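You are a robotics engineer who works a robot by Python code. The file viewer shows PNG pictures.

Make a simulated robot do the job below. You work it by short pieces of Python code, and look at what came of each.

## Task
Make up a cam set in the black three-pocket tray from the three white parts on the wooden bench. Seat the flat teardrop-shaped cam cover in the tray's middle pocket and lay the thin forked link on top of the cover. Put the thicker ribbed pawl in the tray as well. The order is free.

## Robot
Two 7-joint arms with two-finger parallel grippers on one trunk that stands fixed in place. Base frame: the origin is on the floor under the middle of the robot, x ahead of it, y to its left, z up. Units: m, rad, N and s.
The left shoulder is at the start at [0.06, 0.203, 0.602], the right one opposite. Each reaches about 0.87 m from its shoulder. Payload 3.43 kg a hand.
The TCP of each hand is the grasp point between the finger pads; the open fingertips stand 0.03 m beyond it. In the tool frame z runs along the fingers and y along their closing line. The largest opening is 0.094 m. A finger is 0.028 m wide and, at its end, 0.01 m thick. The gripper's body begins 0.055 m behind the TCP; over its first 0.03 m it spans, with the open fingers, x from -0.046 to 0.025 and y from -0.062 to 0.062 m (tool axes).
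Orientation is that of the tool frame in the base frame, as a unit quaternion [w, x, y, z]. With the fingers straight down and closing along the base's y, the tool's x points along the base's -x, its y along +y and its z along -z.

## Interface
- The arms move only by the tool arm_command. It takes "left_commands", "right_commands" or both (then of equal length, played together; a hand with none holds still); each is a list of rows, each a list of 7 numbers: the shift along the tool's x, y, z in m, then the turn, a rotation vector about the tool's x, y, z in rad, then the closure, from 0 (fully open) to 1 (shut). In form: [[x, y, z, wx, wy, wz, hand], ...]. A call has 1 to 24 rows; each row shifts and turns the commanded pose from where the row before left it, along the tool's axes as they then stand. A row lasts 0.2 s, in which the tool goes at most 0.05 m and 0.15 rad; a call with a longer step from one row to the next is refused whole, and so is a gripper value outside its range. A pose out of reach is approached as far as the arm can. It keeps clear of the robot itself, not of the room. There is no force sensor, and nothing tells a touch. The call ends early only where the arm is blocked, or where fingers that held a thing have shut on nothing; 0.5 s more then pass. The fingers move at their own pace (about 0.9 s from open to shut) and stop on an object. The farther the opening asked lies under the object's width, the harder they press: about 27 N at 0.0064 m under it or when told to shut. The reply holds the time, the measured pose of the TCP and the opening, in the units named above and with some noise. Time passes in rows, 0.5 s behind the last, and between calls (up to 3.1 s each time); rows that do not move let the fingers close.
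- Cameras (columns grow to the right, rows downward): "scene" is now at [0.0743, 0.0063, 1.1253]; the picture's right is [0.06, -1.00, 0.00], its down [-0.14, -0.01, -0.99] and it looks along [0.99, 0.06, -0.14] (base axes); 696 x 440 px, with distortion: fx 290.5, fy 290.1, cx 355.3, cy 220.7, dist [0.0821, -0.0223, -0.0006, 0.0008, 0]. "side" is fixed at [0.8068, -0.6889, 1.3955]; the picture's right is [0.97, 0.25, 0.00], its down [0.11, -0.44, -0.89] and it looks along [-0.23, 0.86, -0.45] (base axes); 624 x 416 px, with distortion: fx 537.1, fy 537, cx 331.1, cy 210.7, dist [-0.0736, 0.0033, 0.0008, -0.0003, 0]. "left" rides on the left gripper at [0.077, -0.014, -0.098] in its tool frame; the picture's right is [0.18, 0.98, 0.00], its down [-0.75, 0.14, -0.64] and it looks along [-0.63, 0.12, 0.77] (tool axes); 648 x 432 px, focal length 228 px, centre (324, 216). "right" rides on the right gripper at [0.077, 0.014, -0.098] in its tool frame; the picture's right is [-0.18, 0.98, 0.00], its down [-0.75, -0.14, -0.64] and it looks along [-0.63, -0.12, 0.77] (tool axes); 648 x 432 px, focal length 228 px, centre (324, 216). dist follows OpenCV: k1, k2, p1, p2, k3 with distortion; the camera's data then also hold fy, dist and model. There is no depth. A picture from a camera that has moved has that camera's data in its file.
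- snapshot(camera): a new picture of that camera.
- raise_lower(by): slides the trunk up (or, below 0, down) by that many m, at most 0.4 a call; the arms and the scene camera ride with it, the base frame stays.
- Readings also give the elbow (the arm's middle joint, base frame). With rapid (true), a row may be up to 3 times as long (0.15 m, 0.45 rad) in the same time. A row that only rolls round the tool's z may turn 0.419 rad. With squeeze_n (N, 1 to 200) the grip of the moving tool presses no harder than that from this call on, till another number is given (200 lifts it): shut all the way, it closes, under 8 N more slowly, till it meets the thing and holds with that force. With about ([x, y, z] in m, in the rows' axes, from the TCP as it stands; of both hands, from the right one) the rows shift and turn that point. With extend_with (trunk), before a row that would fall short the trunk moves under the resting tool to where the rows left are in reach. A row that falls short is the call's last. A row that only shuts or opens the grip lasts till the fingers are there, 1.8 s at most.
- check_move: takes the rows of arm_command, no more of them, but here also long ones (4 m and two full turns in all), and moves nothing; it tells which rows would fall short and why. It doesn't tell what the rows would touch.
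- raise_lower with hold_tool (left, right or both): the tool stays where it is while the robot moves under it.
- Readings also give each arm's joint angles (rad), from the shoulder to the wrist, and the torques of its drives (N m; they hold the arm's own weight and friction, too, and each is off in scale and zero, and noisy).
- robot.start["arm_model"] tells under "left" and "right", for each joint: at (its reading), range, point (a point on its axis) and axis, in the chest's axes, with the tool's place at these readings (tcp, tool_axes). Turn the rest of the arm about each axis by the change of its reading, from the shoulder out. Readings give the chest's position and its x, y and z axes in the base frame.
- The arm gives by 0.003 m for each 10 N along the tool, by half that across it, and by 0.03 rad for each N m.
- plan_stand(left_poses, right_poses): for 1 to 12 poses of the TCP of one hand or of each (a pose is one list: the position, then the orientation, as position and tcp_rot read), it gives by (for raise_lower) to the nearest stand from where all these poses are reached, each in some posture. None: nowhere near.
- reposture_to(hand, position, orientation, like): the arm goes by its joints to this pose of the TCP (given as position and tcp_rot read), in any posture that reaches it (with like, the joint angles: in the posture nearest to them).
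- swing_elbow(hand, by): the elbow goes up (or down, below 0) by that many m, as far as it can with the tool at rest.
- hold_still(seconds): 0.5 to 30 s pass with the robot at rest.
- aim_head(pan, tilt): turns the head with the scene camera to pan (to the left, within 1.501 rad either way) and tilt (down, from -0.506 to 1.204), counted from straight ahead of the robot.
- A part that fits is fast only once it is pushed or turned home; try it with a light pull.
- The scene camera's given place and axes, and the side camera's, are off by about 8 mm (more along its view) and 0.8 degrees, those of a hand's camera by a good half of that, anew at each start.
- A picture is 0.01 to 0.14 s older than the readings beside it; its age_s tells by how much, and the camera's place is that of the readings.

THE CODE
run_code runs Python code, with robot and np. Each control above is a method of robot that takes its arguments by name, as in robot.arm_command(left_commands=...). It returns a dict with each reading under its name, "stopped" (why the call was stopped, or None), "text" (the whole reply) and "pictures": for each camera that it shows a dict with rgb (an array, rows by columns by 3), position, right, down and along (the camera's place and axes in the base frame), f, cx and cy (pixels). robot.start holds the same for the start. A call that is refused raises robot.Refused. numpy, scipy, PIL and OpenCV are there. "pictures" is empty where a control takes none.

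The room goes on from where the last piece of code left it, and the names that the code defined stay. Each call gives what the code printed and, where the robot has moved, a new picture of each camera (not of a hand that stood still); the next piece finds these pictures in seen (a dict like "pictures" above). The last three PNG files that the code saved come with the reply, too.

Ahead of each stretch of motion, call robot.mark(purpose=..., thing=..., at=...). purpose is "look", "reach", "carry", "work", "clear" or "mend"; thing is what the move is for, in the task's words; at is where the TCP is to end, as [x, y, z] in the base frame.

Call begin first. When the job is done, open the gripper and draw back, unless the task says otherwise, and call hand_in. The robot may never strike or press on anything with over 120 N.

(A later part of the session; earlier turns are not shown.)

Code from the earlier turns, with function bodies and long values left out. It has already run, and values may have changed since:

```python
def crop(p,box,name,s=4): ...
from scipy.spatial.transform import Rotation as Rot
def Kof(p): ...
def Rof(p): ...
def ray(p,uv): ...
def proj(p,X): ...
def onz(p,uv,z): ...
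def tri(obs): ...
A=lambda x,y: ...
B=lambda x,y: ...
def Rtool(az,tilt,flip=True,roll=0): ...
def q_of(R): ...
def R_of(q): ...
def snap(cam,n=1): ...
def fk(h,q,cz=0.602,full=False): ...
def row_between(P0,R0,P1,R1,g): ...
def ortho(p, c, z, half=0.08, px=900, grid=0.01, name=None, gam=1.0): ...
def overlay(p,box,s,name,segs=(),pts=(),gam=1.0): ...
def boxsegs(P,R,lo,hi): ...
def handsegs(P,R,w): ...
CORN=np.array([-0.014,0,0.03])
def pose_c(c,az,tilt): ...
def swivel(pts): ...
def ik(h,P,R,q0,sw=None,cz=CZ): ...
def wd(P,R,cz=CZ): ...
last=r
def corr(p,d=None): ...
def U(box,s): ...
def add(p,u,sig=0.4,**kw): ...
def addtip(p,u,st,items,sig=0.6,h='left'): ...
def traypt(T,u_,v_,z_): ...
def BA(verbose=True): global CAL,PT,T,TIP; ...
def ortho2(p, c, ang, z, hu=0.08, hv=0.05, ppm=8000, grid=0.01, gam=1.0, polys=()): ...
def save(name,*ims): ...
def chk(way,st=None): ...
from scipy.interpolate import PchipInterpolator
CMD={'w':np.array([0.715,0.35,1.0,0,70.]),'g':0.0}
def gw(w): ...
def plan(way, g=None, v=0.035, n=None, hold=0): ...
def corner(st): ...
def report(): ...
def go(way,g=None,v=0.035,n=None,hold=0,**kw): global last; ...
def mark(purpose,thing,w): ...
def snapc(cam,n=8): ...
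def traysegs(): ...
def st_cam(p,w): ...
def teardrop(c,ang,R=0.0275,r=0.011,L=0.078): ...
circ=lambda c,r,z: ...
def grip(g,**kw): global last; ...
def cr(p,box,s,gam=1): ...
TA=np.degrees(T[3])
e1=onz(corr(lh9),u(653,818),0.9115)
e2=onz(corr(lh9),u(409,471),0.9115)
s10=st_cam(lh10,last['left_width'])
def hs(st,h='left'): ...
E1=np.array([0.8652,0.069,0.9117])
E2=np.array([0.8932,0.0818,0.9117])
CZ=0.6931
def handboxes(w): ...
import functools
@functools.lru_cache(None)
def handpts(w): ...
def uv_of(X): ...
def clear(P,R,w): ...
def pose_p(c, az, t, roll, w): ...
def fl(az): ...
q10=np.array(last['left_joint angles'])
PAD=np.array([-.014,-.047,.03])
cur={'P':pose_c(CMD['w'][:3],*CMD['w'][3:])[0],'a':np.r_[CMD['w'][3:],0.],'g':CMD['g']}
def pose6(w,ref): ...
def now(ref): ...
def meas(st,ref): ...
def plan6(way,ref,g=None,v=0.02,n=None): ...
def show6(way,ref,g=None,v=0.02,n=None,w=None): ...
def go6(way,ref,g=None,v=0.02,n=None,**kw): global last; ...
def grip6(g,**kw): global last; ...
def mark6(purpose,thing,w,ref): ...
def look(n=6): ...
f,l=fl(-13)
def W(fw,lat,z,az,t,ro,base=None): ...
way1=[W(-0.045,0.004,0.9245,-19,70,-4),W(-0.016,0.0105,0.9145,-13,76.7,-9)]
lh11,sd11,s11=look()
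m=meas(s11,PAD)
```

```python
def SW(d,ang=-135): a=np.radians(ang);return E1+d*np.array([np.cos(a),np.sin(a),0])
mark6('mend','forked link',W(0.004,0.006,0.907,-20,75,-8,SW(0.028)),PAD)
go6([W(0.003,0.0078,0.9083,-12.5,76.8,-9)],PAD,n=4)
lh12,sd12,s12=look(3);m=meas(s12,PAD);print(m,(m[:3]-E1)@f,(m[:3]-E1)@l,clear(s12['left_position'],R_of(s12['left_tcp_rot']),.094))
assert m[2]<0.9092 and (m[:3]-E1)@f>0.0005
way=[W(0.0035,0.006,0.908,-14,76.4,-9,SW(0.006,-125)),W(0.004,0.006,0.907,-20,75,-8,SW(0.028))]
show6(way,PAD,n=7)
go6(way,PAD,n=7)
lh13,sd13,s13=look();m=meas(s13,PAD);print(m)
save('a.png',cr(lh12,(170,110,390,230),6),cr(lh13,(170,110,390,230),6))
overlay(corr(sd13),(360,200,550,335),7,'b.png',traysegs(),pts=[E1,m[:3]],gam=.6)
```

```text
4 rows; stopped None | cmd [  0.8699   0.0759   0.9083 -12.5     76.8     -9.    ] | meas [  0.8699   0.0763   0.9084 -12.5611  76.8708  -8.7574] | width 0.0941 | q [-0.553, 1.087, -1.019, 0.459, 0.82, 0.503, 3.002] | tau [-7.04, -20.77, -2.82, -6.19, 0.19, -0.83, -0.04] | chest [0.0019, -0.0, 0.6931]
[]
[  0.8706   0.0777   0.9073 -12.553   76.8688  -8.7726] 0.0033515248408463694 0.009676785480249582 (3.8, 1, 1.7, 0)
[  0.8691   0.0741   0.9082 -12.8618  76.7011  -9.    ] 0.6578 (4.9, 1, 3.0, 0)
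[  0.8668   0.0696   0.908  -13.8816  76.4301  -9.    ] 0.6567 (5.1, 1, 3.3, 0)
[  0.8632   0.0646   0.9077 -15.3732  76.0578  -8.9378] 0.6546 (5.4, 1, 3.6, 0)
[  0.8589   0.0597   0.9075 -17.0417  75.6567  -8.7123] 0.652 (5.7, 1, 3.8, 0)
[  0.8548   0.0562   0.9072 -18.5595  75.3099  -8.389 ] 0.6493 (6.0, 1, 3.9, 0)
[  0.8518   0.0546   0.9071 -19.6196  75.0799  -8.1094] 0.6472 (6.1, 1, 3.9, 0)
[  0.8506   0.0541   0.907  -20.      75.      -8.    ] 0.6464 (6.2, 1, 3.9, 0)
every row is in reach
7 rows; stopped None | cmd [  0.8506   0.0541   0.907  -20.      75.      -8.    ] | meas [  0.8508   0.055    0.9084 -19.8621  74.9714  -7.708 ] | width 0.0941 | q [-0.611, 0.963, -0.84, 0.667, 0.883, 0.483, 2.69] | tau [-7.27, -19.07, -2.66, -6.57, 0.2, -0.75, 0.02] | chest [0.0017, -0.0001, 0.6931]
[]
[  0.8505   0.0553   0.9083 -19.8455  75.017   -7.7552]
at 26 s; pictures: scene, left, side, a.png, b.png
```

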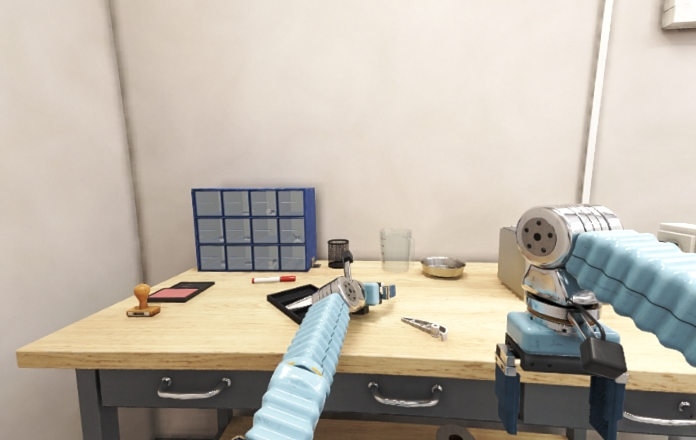

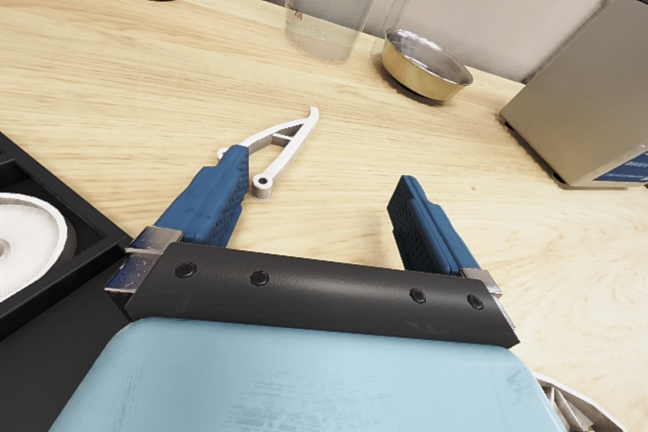

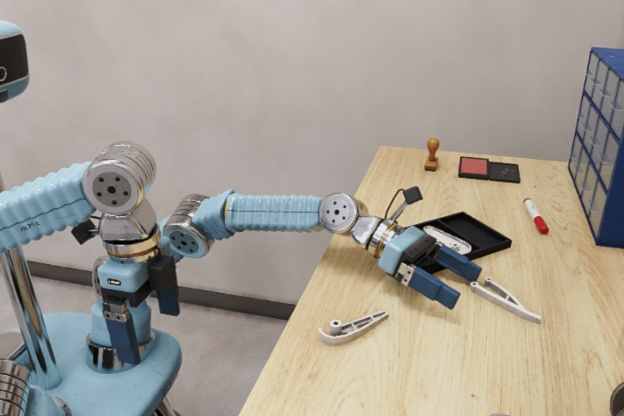

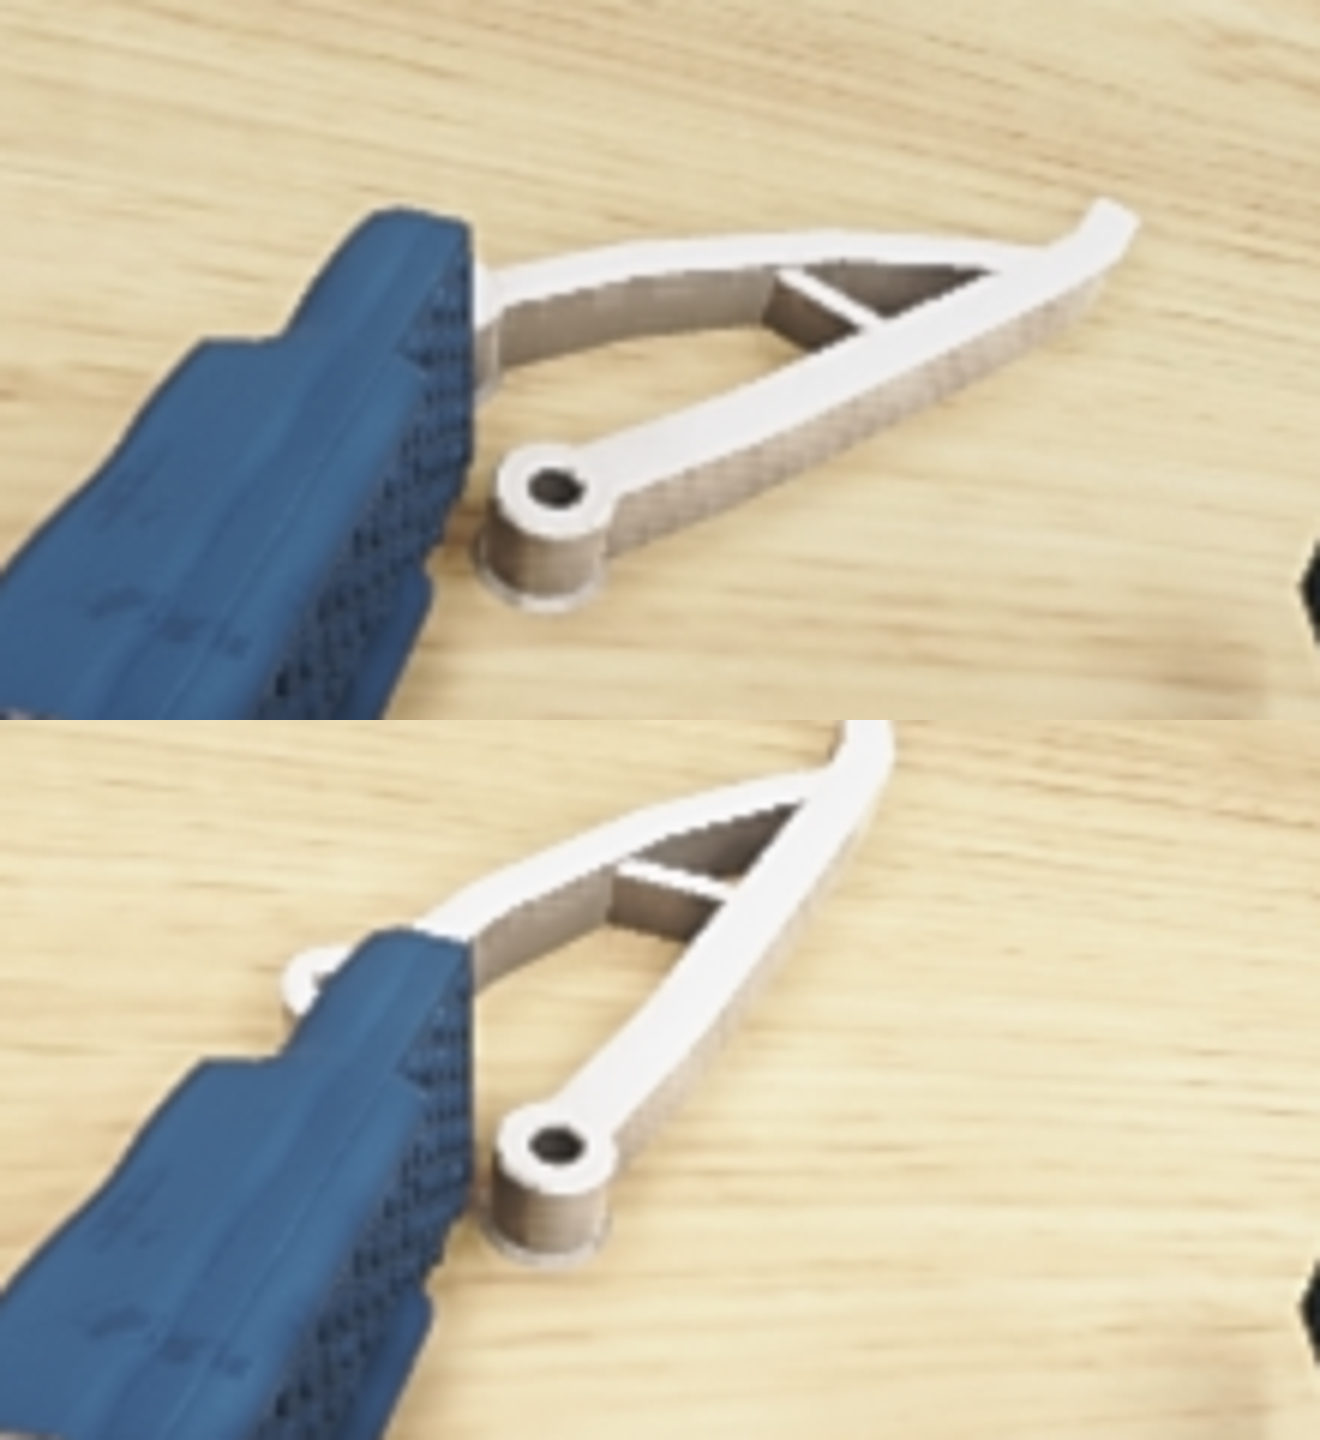

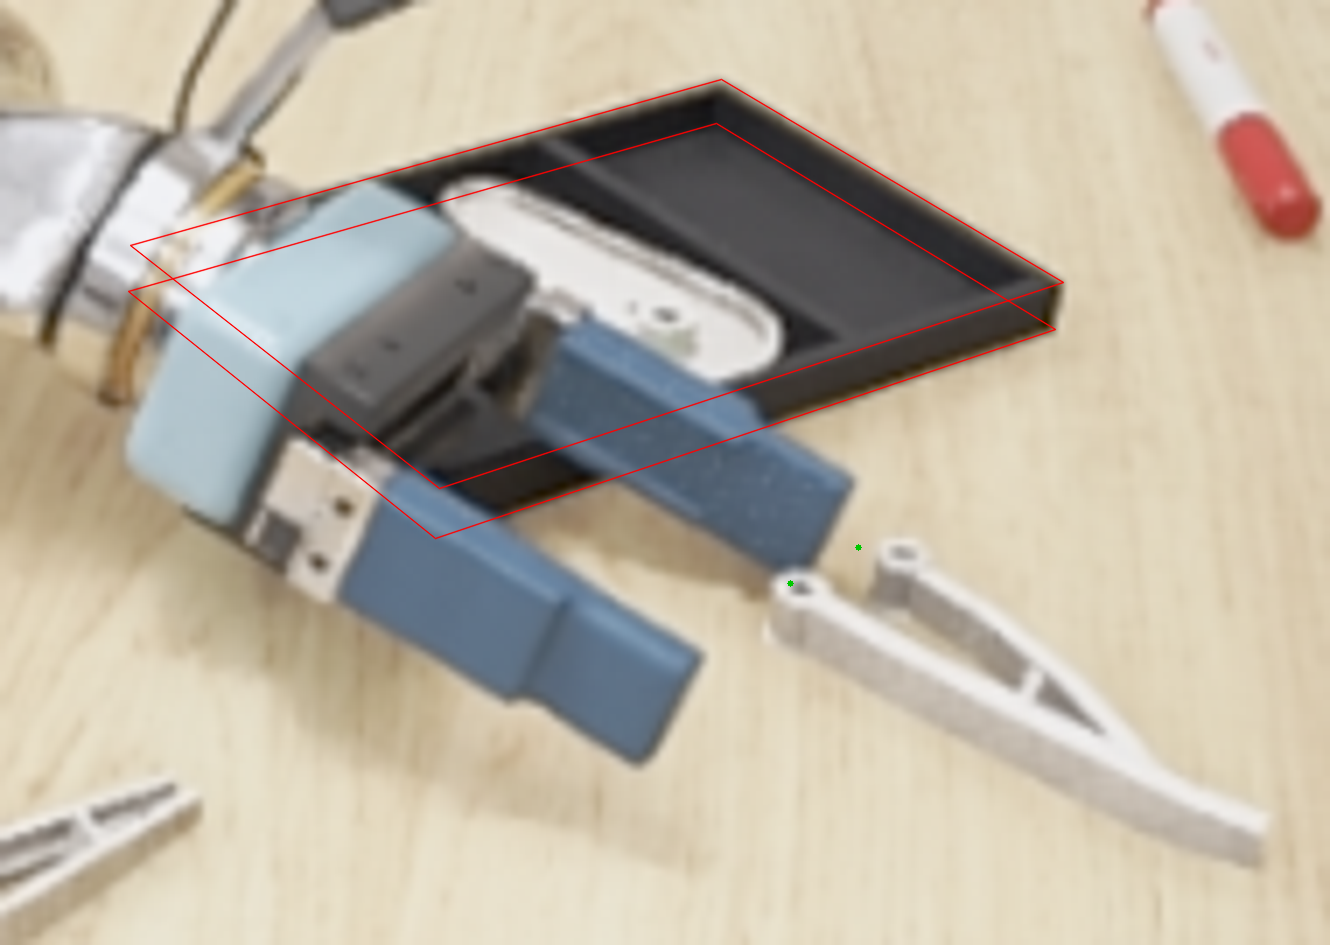

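```python
us=U((360,200),7);u=U((170,110),6)
E1b,r1=tri([(corr(lh13),u(557,1145-720)),(corr(sd13),us(800,587))]);print(E1b,r1)
E1b=onz(corr(lh13),u(557,1145-720),0.9118);E2b=E1b+onz(corr(sd13),us(902,552),0.9118)-onz(corr(sd13),us(800,587),0.9118)
ang12=np.degrees(np.arctan2(29.7,7.1))
def link_ang(a,b): return np.degrees(np.arctan2(b[1]-a[1],b[0]-a[0]))-ang12
print(E1b,E2b,link_ang(E1b,E2b),link_ang(E1,E2),link_ang(e1,e2))
f2,l2=fl(-20);print((m[:3]-E1b)@f2,(m[:3]-E1b)@l2)
tp=onz(corr(lh13),(314,107),0.9085);print(np.degrees(np.arctan2(*(tp-E1b)[[1,0]])),np.linalg.norm(tp-E1b))
for ang in (-115,-130):
 for d in (0,0.01,0.02,0.025,0.03,0.04):
    e=E1b+d*fl(ang)[0];best=[]
    for az in np.arange(-20,-4,1.0):
        for t in np.arange(63,73,0.5):
            P,R=pose_c(np.r_[(e+0.001*fl(az)[0])[:2],0.905],az,t);w_=wd(P,R,CZ)
            if w_<0.6575:
                c=clear(P,R,0.021);best.append((az,t,c[0],c[2]));break
    print(ang,d,e[:2],'radial',round(np.degrees(np.arctan2(e[1]-.202,e[0]-.061)),1),[tuple(map(float,b)) for b in best if b[0] in(-16,-14,-12,-10)])
```

```text
[0.8524 0.0473 0.9127] [array([0., 0.]), array([ 0., -0.])]
[0.8532 0.0471 0.9118] [0.876  0.0675 0.9118] -34.80437580617108 -51.98818065529799 -47.065177914892736
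-0.005354708966205506 0.006772743108043647
-31.93903264331491 0.11518032594860964
-115 0 [0.8532 0.0471] radial -11.1 [(-14.0, 72.5, -9.9, 1.2), (-12.0, 72.5, -7.4, 1.2), (-10.0, 72.5, -4.9, 1.2)]
-115 0.01 [0.849  0.0381] radial -11.8 [(-16.0, 72.0, -4.3, 2.1), (-14.0, 72.0, -1.8, 2.1), (-12.0, 72.0, 0.4, 2.1), (-10.0, 72.0, 3.2, 2.1)]
-115 0.02 [0.8447 0.029 ] radial -12.4 [(-16.0, 71.5, 4.0, 2.9), (-14.0, 71.0, 6.9, 3.7), (-12.0, 71.0, 9.7, 3.7), (-10.0, 71.5, 9.2, 2.9)]
-115 0.025 [0.8426 0.0245] radial -12.8 [(-16.0, 71.0, 8.6, 3.7), (-14.0, 71.0, 10.0, 3.7), (-12.0, 71.0, 10.0, 3.7), (-10.0, 71.0, 10.0, 3.7)]
-115 0.03 [0.8405 0.0199] radial -13.1 [(-16.0, 70.5, 10.7, 4.5), (-14.0, 70.5, 10.7, 4.5), (-12.0, 70.5, 10.7, 4.5), (-10.0, 70.5, 10.7, 4.5)]
-115 0.04 [0.8363 0.0109] radial -13.8 [(-16.0, 70.0, 11.4, 5.0), (-14.0, 70.0, 11.4, 5.0), (-12.0, 70.0, 11.4, 5.0), (-10.0, 70.5, 10.7, 4.5)]
-130 0 [0.8532 0.0471] radial -11.1 [(-14.0, 72.5, -9.9, 1.2), (-12.0, 72.5, -7.4, 1.2), (-10.0, 72.5, -4.9, 1.2)]
-130 0.01 [0.8468 0.0395] radial -11.7 [(-16.0, 71.5, -3.7, 2.9), (-14.0, 71.0, -1.2, 3.7), (-12.0, 71.0, 1.3, 3.7), (-10.0, 71.0, 4.1, 3.7)]
-130 0.02 [0.8403 0.0318] radial -12.3 [(-16.0, 70.0, 5.6, 5.0), (-14.0, 70.0, 8.4, 5.0), (-12.0, 70.0, 11.2, 5.0), (-10.0, 70.0, 11.4, 5.0)]
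-130 0.025 [0.8371 0.028 ] radial -12.6 [(-16.0, 69.5, 10.5, 5.0), (-14.0, 69.5, 12.1, 5.0), (-12.0, 69.0, 12.9, 5.0), (-10.0, 69.5, 12.1, 5.0)]
-130 0.03 [0.8339 0.0242] radial -13.0 [(-16.0, 68.5, 13.6, 5.0), (-14.0, 68.5, 13.6, 5.0), (-12.0, 68.5, 13.6, 5.0), (-10.0, 68.5, 13.6, 5.0)]
-130 0.04 [0.8275 0.0165] radial -13.6 [(-16.0, 67.5, 15.0, 5.0), (-14.0, 67.5, 15.0, 5.0), (-12.0, 67.5, 15.0, 5.0), (-10.0, 67.5, 15.1, 5.0)]
at 26 s; pictures: none, as the robot has not moved
```

```python
def W2(base,fw,lat,z,az,t,ro):
    f_,l_=fl(az);c=base+fw*f_+lat*l_;return [c[0],c[1],z,az,t,ro]
wa=W2(E1b,0.0075,0.0068,0.9058,-19,75.5,-10)
wb=W2(E1b+0.023*fl(-120)[0],0.008,0.005,0.9048,-24,74,-8)
show6([wa],PAD,n=3)
for w in (wa,wb): print(wd(*pose6(w,PAD),CZ),clear(*pose6(w,PAD),.094))
assert max(wd(*pose6(w,PAD),CZ) for w in (wa,wb))<0.658 and min(min(clear(*pose6(w,PAD),.094)[0::2]) for w in (wa,wb))>2.4
mark6('mend','forked link',wb,PAD)
go6([wa],PAD,n=3)
lh14,sd14,s14=look(3);print(meas(s14,PAD))
go6([wb],PAD,n=8)
lh15,sd15,s15=look();m=meas(s15,PAD);print(m)
save('a.png',cr(lh14,(170,95,390,225),6),cr(lh15,(170,95,390,225),6))
overlay(corr(sd15),(360,200,560,345),7,'b.png',traysegs(),gam=.6)
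```

```text
[  0.8536   0.0534   0.9067 -19.75    75.125   -8.5   ] 0.6489 (5.7, 1, 3.7, 0)
[  0.8595   0.0519   0.9061 -19.25    75.375   -9.5   ] 0.654 (4.8, 1, 3.4, 0)
[  0.8625   0.0511   0.9058 -19.      75.5    -10.    ] 0.6566 (4.8, 1, 3.2, 0)
every row is in reach
0.6565655600517716 (4.8, 1, 3.2, 0)
0.653158761614872 (7.7, 1, 3.4, 0)
3 rows; stopped None | cmd [  0.8625   0.0511   0.9058 -19.      75.5    -10.    ] | meas [  0.8626   0.0504   0.9055 -18.9661  75.5362  -9.9686] | width 0.0941 | q [-0.553, 1.047, -0.894, 0.496, 0.869, 0.534, 2.845] | tau [-7.01, -20.92, -2.18, -6.44, 0.26, -0.83, -0.07] | chest [0.0018, -0.0, 0.6931]
[]
[  0.8626   0.0517   0.9061 -18.9684  75.5335 -10.0358]
8 rows; stopped None | cmd [  0.851    0.0285   0.9048 -24.      74.      -8.    ] | meas [  0.852    0.0282   0.9051 -23.7261  74.1207  -8.0342] | width 0.0941 | q [-0.585, 1.0, -0.815, 0.576, 0.888, 0.55, 2.695] | tau [-7.42, -20.42, -2.61, -6.5, 0.2, -0.64, 0.02] | chest [0.0017, -0.0001, 0.6931]
[]
[  0.8517   0.0283   0.9044 -23.7633  74.0991  -8.0601]
at 29 s; pictures: scene, left, side, a.png, b.png
```

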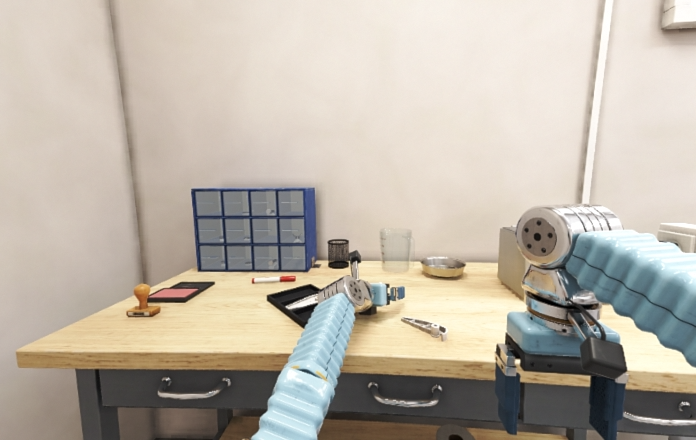

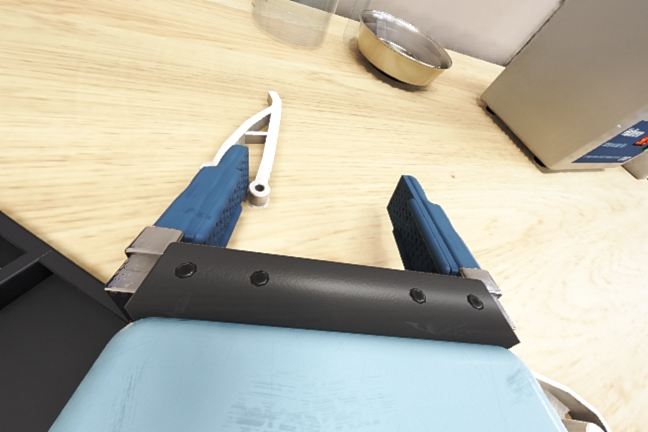

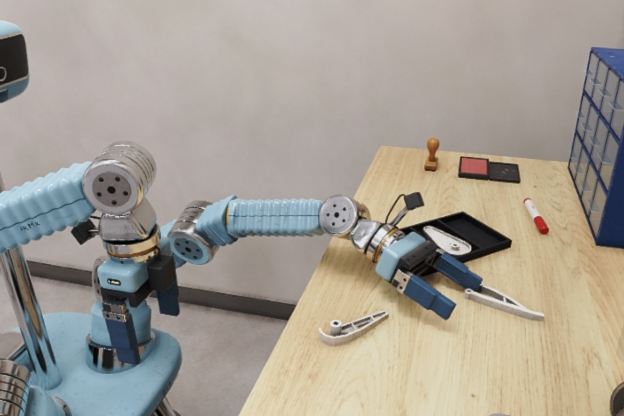

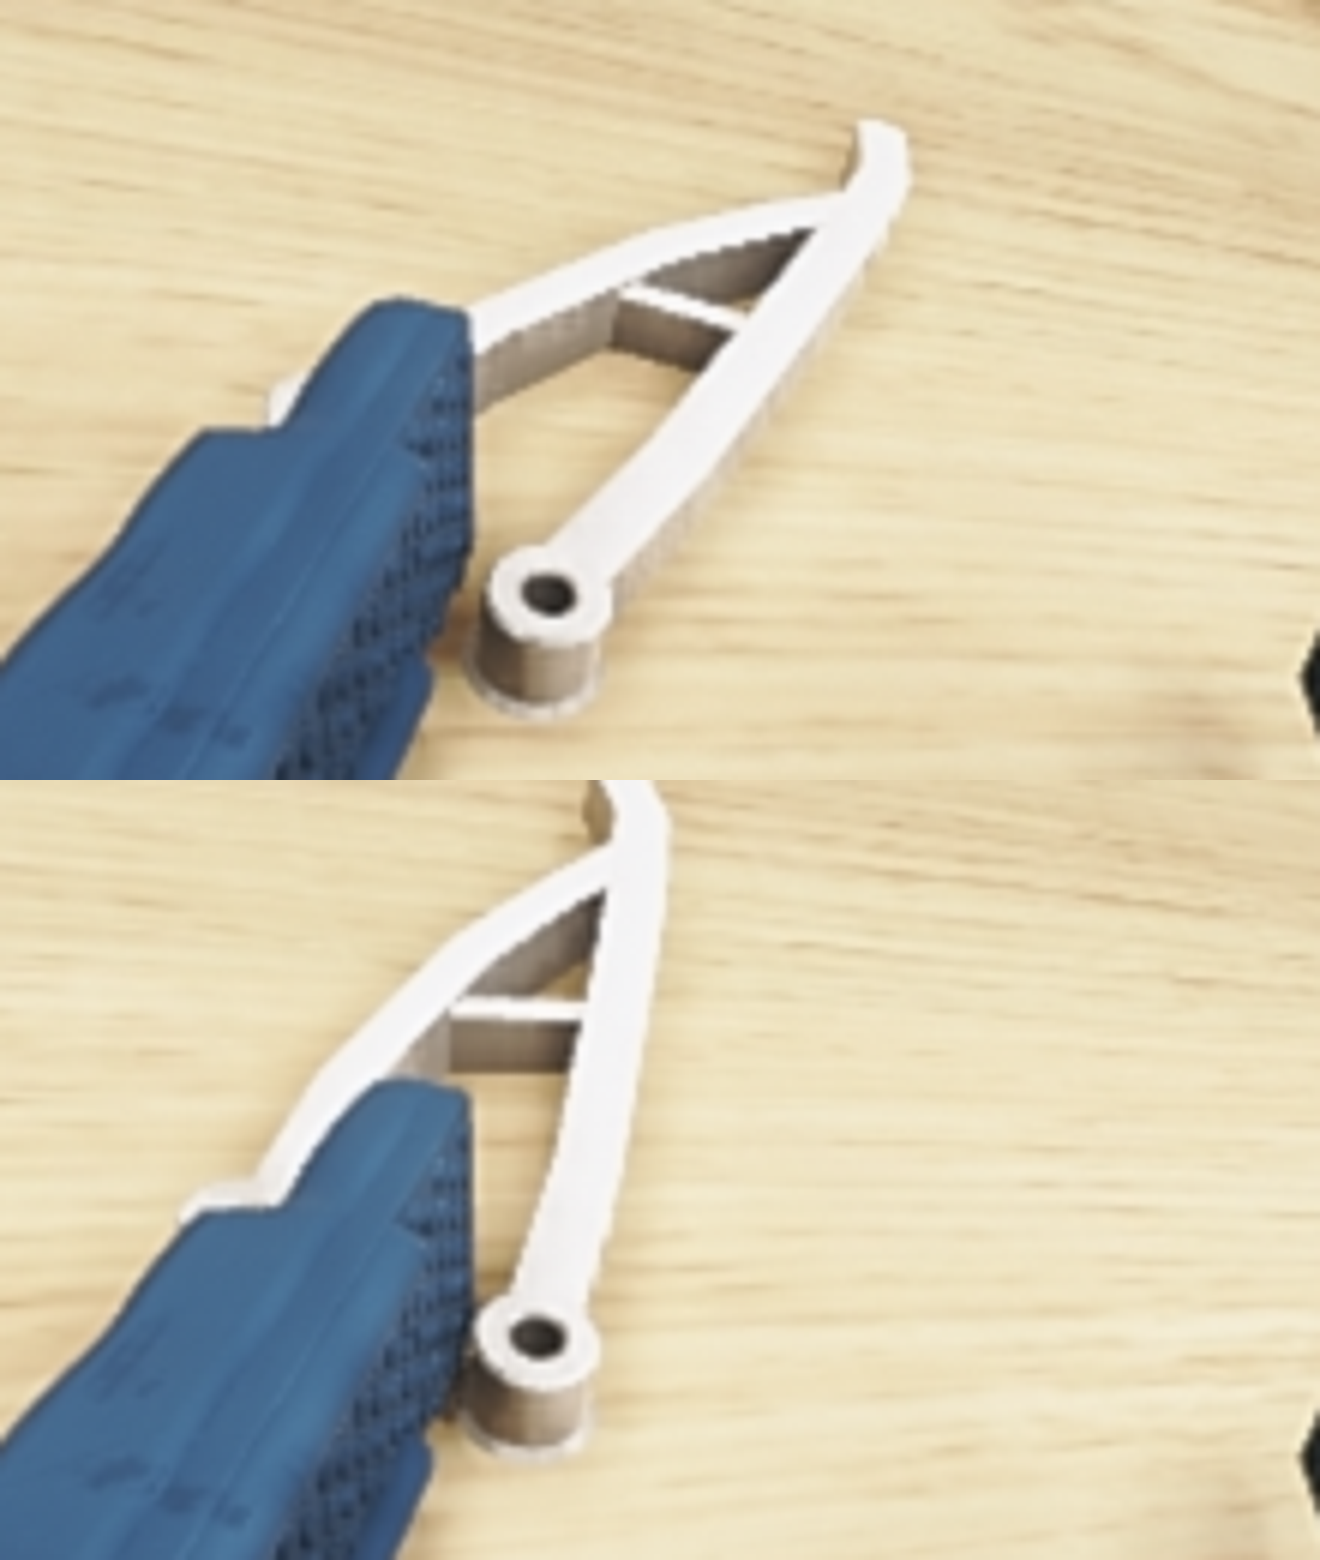

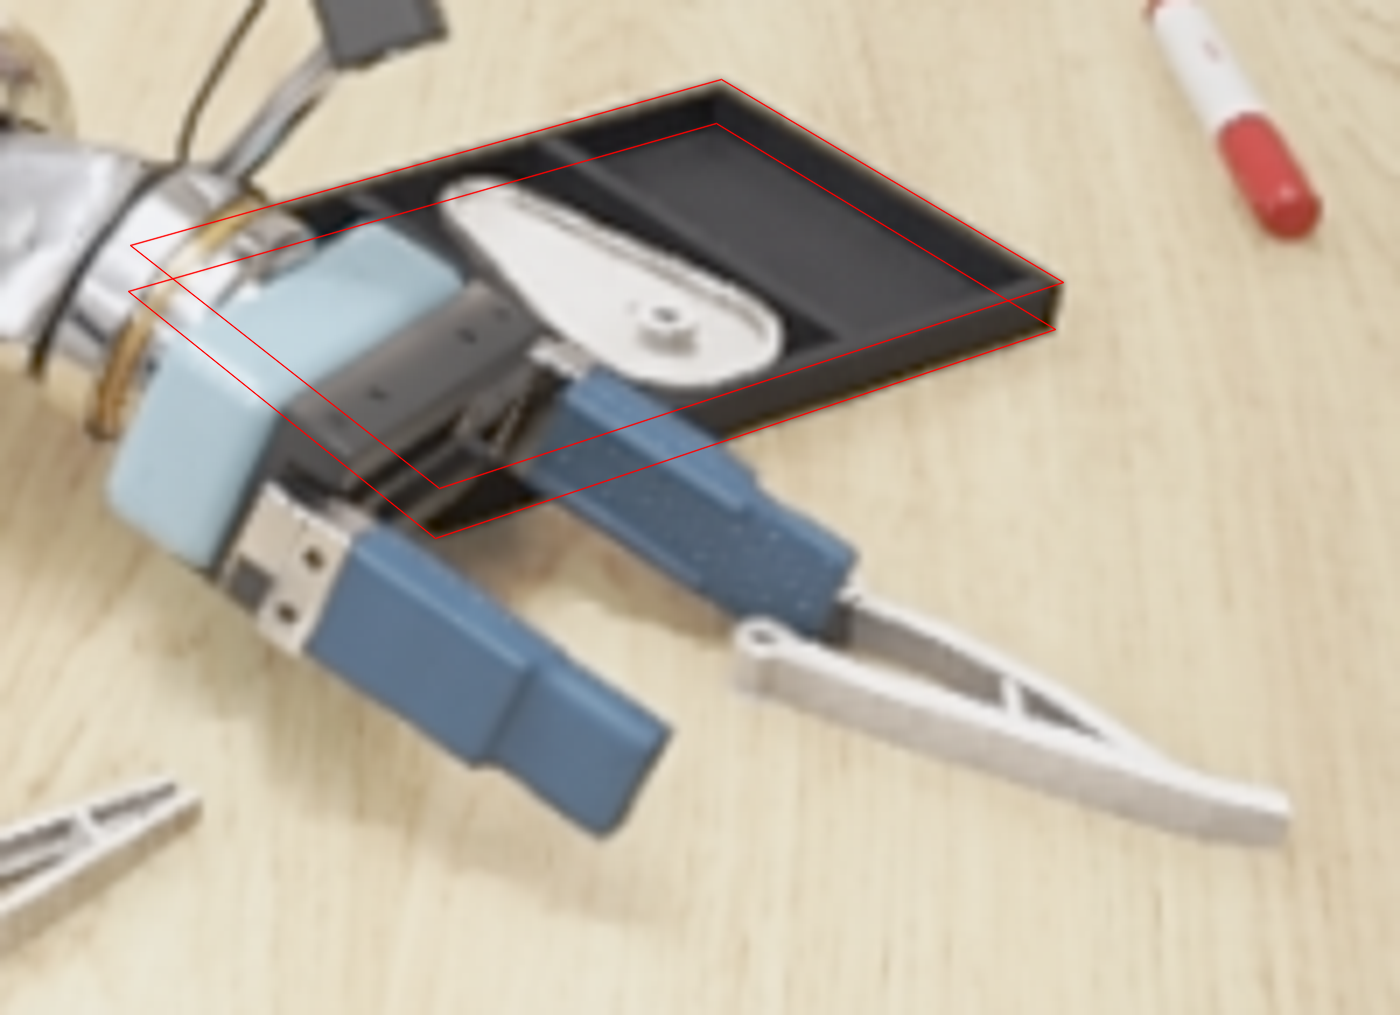

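```python
us=U((360,200),7);u=U((170,95),6)
X,r1=tri([(corr(lh15),u(537,1338-780)),(corr(sd15),us(763,637))]);print(X,r1)
E1c=onz(corr(lh15),u(537,1338-780),0.9121);print(E1c)
def rot2(P,a,c=(0,0)):
    a=np.radians(a);return np.array(P)@np.array([[np.cos(a),np.sin(a)],[-np.sin(a),np.cos(a)]])+c
cc=lambda c,r:np.c_[c[0]+r*np.cos(np.linspace(0,6.283,30)),c[1]+r*np.sin(np.linspace(0,6.283,30))]
LINK=[cc((0,0),.0062),cc((.0071,.0297),.0062),
 np.array([(5,-4),(30,-5.5),(60,-6),(85,-6),(100,-4.7),(114,0),(111.5,6.8),(99,2.5),(90,2),(76,10.5),(58,19.5),(32,28.5),(13,31.2),(12,26),(30,23.5),(55,15),(78,2),(30,2),(5,3.3)])/1e3]
LA=-16.5
save('a.png',*[ortho2(corr(p),E1c+0.05*fl(LA)[0],LA,z,0.075,0.04,6000,gam=2,polys=[q-[.05,0] for q in LINK]) for p,z in ((lh15,0.9121),(lh15,0.9088),(sd15,0.9088))])
e=E1c
for az in (-16,-14,-12,-10):
    for t in (70,70.5,71,71.5):
        P,R=pose_c(np.r_[(e+0.002*fl(az)[0])[:2],0.905],az,t)
        ap=az+(TA-4.5-LA);c=traypt(T,-0.054,-0.011,0.014)+0.002*fl(ap)[0];P2,R2=pose_c(c,ap,t)
        print(az,t,round(wd(P,R,CZ),4),clear(P,R,.021),[round(float(ik('left',P,R,q10,sw,CZ)[0][6]),2) for sw in (-30,-60)],'| place',round(ap,1),round(wd(P2,R2,CZ),4),round(wd(P2+[0,0,.012],R2,CZ),4),clear(P2,R2,.018))
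```

```text
[0.8445 0.0243 0.9131] [array([-0.2, -0.4]), array([-0.2,  0.1])]
[0.8449 0.024  0.9121]
-16 70 0.663 (7.1, 0, 5.0, 2) [3.16, 3.07] | place -51.0 0.6627 0.6685 (-0.2, 2, 14.0, 2)
-16 70.5 0.6614 (7.0, 0, 4.5, 0) [2.88, 2.81] | place -51.0 0.6616 0.6673 (-0.2, 2, 13.6, 0)
-16 71 0.6598 (7.0, 0, 3.7, 0) [2.84, 2.76] | place -51.0 0.6604 0.6662 (-0.2, 2, 12.7, 0)
-16 71.5 0.6582 (6.8, 0, 2.9, 0) [2.81, 2.72] | place -51.0 0.6593 0.665 (-0.2, 2, 11.9, 0)
-14 70 0.6626 (10.1, 0, 5.0, 2) [3.0, 2.94] | place -49.0 0.6566 0.6624 (-0.2, 2, 14.0, 2)
-14 70.5 0.661 (10.0, 0, 4.5, 0) [2.94, 2.86] | place -49.0 0.6554 0.6612 (-0.2, 2, 13.6, 0)
-14 71 0.6594 (9.9, 0, 3.7, 0) [2.91, 2.81] | place -49.0 0.6542 0.66 (-0.2, 2, 12.7, 0)
-14 71.5 0.6579 (9.2, 1, 2.9, 0) [2.88, 2.78] | place -49.0 0.653 0.6588 (-0.2, 2, 11.9, 0)
-12 70 0.6626 (11.4, 1, 5.0, 2) [3.06, 2.99] | place -47.0 0.6506 0.6564 (-0.2, 2, 14.0, 2)
-12 70.5 0.661 (10.7, 1, 4.5, 0) [3.02, 2.92] | place -47.0 0.6493 0.6552 (-0.2, 2, 13.6, 0)
-12 71 0.6594 (10.0, 1, 3.7, 0) [2.99, 2.88] | place -47.0 0.6481 0.654 (-0.2, 2, 12.7, 0)
-12 71.5 0.6578 (9.2, 1, 2.9, 0) [2.96, 2.84] | place -47.0 0.6469 0.6527 (-0.2, 2, 11.9, 0)
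-10 70 0.6629 (11.4, 1, 5.0, 2) [3.35, 3.35] | place -45.0 0.6447 0.6506 (-0.2, 2, 14.0, 2)
-10 70.5 0.6613 (10.7, 1, 4.5, 0) [3.1, 2.99] | place -45.0 0.6434 0.6493 (-0.2, 2, 13.6, 0)
-10 71 0.6597 (10.0, 1, 3.7, 0) [3.07, 2.95] | place -45.0 0.6422 0.648 (-0.2, 2, 12.7, 0)
-10 71.5 0.6581 (9.2, 1, 2.9, 0) [3.05, 2.91] | place -45.0 0.6409 0.6468 (-0.2, 2, 11.9, 0)
at 29 s; pictures: a.png
```

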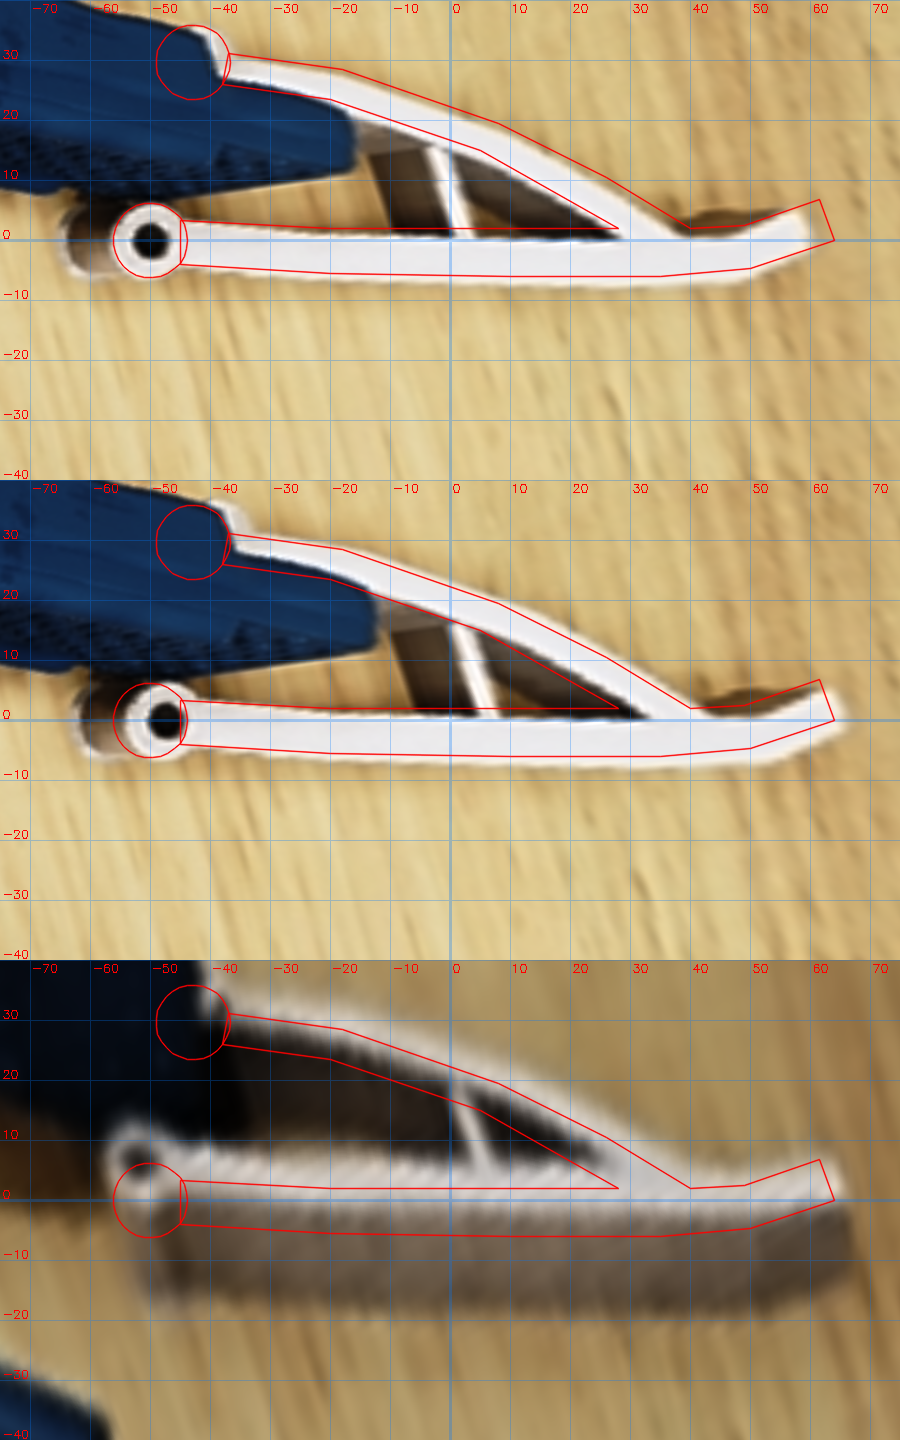

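```python
LA=-17.4;E1c=np.array([0.8447,0.0242,0.9125])
n0=now(CORN);print(n0)
b1=n0.copy();b1[:3]+=-0.021*fl(-24)[0]+0.0025*fl(-24)[1]+[0,0,0.001];b1[3:]=[-23,73.5,-6.5]
way=[b1,W2(E1c,-0.019,-0.008,0.9095,-14.5,71.8,-1),W2(E1c,-0.012,-0.001,0.907,-13,71.5,0)]
n=11;gs=[0]*4+[gw(0.019)]*(n-4)
rows,pts,Q=plan6(way,CORN,gs,n=n)
for p,q,r in zip(pts[1:],Q[1:],rows):
    print(p,round(float((p[:3]-E1c)@fl(p[3])[0]),4),round(r[6],2),clear(*q,.094),clear(*q,.019))
assert min(min(clear(*q,w)[0::2]) for q in Q[1:] for w in (.094,.019))>2.5
mark6('reach','forked link',W2(E1c,0.002,-0.001,0.9055,-13,71.5,0),CORN)
go6(way,CORN,gs,n=n)
lh16,sd16,s16=look();m=meas(s16,CORN);print(m,(m[:3]-E1c)@f,(m[:3]-E1c)@l)
overlay(corr(lh16),(230,85,420,255),7,'a.png',pts=[E1c,m[:3]],gam=1)
```

```text
[  0.8337  -0.0147   0.9111 -24.      74.      -8.    ]
[  0.832   -0.0141   0.9112 -23.9937  73.976   -7.9325] 0.0039 0.0 (7.4, 1, 3.5, 0) (7.4, 1, 3.5, 0)
[  0.8269  -0.0121   0.9115 -23.909   73.8975  -7.7056] -0.0015 0.0 (6.8, 1, 4.0, 0) (6.8, 1, 4.0, 0)
[  0.82    -0.0088   0.9119 -23.6146  73.7504  -7.2653] -0.0094 0.0 (9.1, 1, 4.7, 0) (9.1, 1, 4.7, 0)
[  0.8156  -0.0044   0.9121 -23.0593  73.5241  -6.5739] -0.0156 0.0 (8.5, 5, 5.4, 0) (10.4, 1, 5.4, 0)
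[  0.8161   0.0015   0.9119 -21.7958  73.1796  -5.4929] -0.0181 0.8 (8.5, 5, 6.0, 0) (10.2, 1, 6.0, 0)
[  0.8178   0.0082   0.9114 -19.4653  72.7164  -4.0005] -0.0201 0.8 (8.3, 5, 6.5, 0) (10.9, 1, 6.5, 0)
[  0.8204   0.0147   0.9107 -16.9188  72.2512  -2.4835] -0.0205 0.8 (8.2, 5, 6.8, 0) (11.9, 1, 6.8, 0)
[  0.8234   0.0199   0.9098 -14.9524  71.8884  -1.2915] -0.0195 0.8 (7.9, 5, 6.8, 0) (12.4, 1, 6.8, 0)
[  0.8271   0.0233   0.9087 -13.8209  71.6642  -0.5497] -0.0168 0.8 (7.6, 5, 6.2, 0) (12.2, 1, 6.2, 0)
[  0.8313   0.0253   0.9074 -13.2032  71.5406  -0.1366] -0.0133 0.8 (7.4, 5, 5.2, 0) (11.5, 1, 5.2, 0)
[  0.8328   0.0259   0.907  -13.      71.5      0.    ] -0.012 0.8 (7.3, 5, 4.9, 0) (11.2, 1, 4.9, 0)
11 rows; stopped None | cmd [  0.8328   0.0259   0.907  -13.      71.5      0.    ] | meas [  0.8328   0.0249   0.9062 -13.08    71.1502   0.0516] | width 0.019 | q [-0.675, 0.995, -1.005, 0.67, 0.766, 0.531, 2.806] | tau [-6.37, -19.51, -3.4, -6.18, 0.22, -0.85, -0.05] | chest [0.0017, -0.0001, 0.6931]
[]
[  0.8318   0.0243   0.9065 -13.0605  71.2607   0.032 ] -0.012584584798825299 -0.002753520316584733
at 31 s; pictures: scene, left, side, a.png
```

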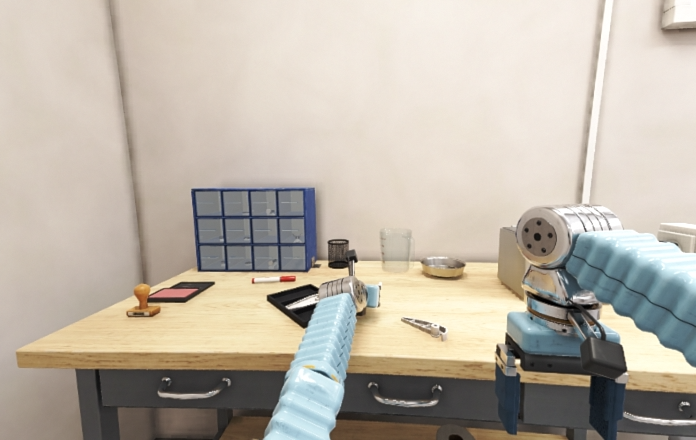

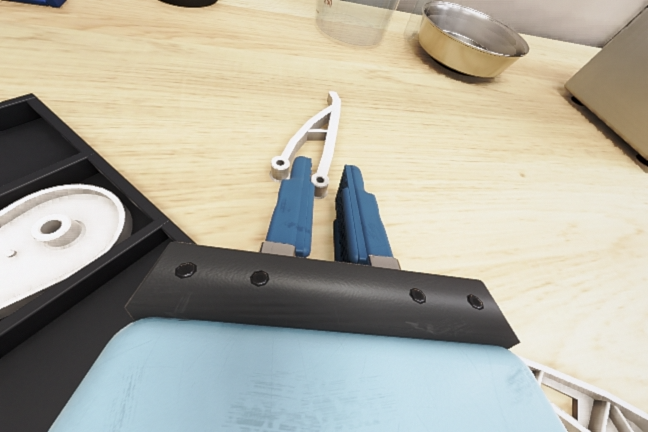

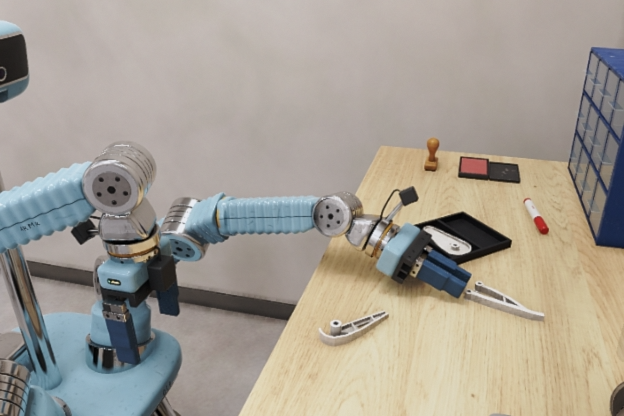

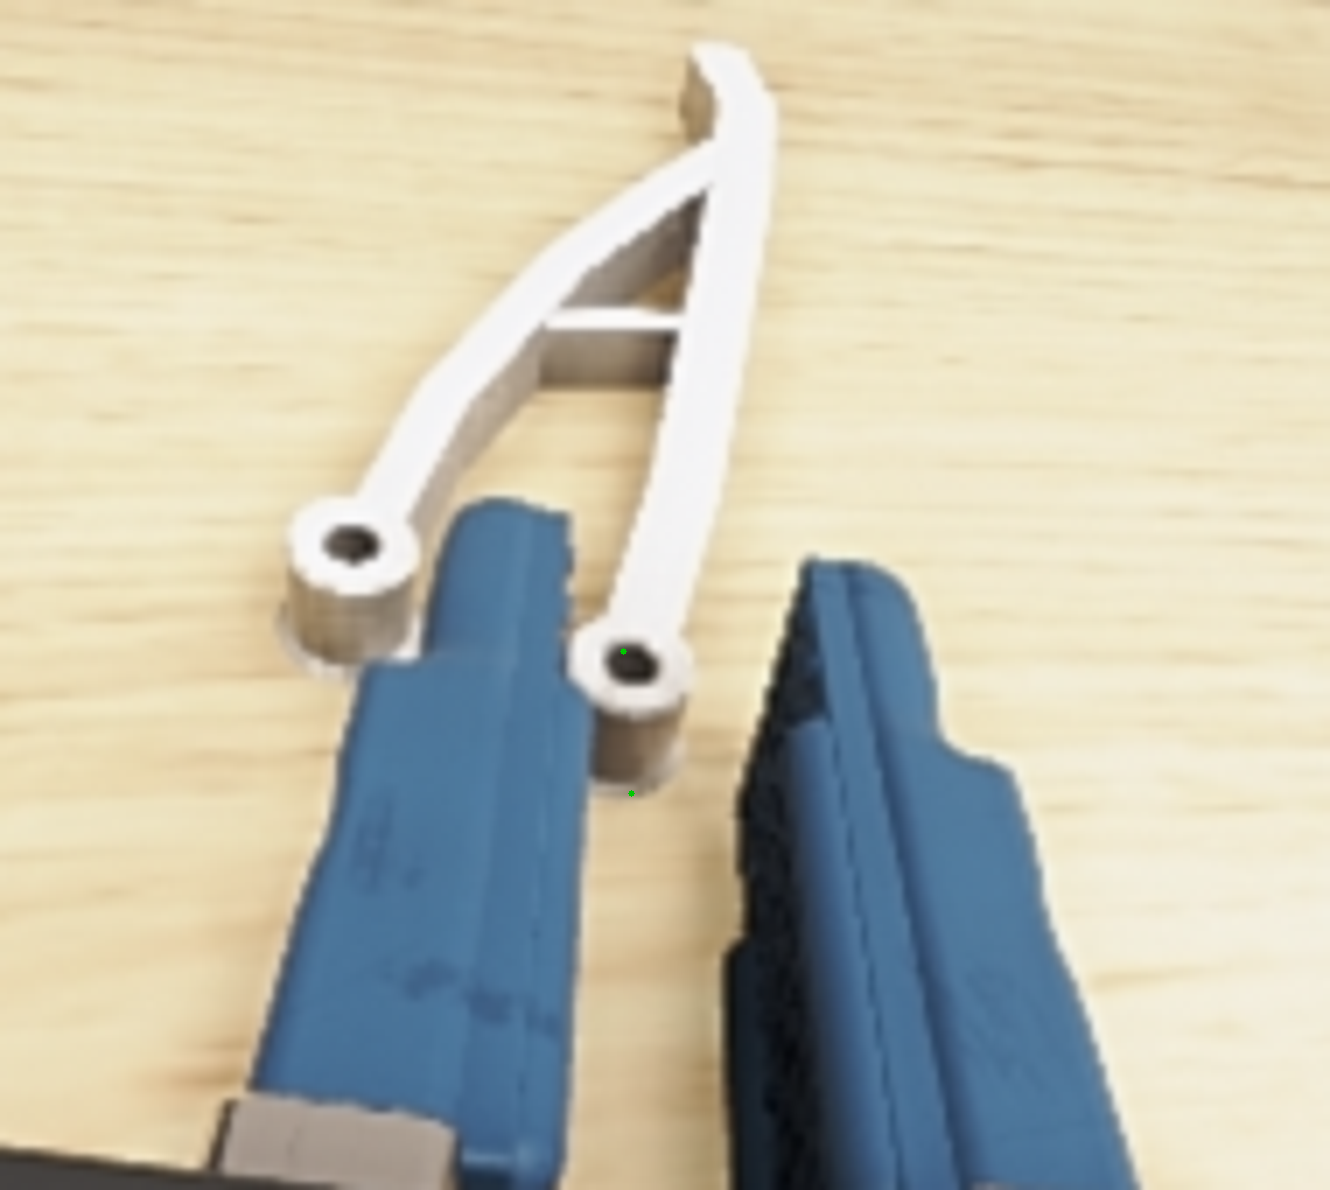

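```python
u=U((230,85),7)
E1d=onz(corr(lh16),u(631,664),0.912);E2d=onz(corr(lh16),u(353,544),0.912);print(E1d,E2d,link_ang(E1d,E2d))
w=W2(E1d,0.0025,0.0003,0.9058,-13,71.5,0);print(wd(*pose6(w,CORN),CZ),clear(*pose6(w,CORN),.019))
mark6('reach','forked link',w,CORN)
go6([w],CORN,n=4)
lh17,sd17,s17=look();m=meas(s17,CORN);print(m,(m[:3]-E1d)@f,(m[:3]-E1d)@l)
overlay(corr(lh17),(230,85,420,255),6,'a.png',pts=[E1d,m[:3]],gam=1)
overlay(corr(sd17),(380,230,560,335),7,'b.png',traysegs(),gam=.6)
```

```text
[0.8434 0.0235 0.912 ] [0.8591 0.0494 0.912 ] -17.69211262064684
0.6574548635054226 (10.0, 1, 3.7, 0)
4 rows; stopped None | cmd [  0.8459   0.0232   0.9058 -13.      71.5      0.    ] | meas [  0.8463   0.0222   0.9046 -13.08    71.1502   0.0516] | width 0.019 | q [-0.583, 1.077, -1.033, 0.461, 0.756, 0.616, 2.911] | tau [-6.96, -20.93, -3.01, -6.09, 0.18, -0.87, -0.02] | chest [0.0019, -0.0, 0.6931]
[]
[  0.8457   0.0224   0.9059 -13.0136  71.1304   0.0134] 0.0024229314368514466 -0.0005928960038941844
at 33 s; pictures: scene, left, side, a.png, b.png
```

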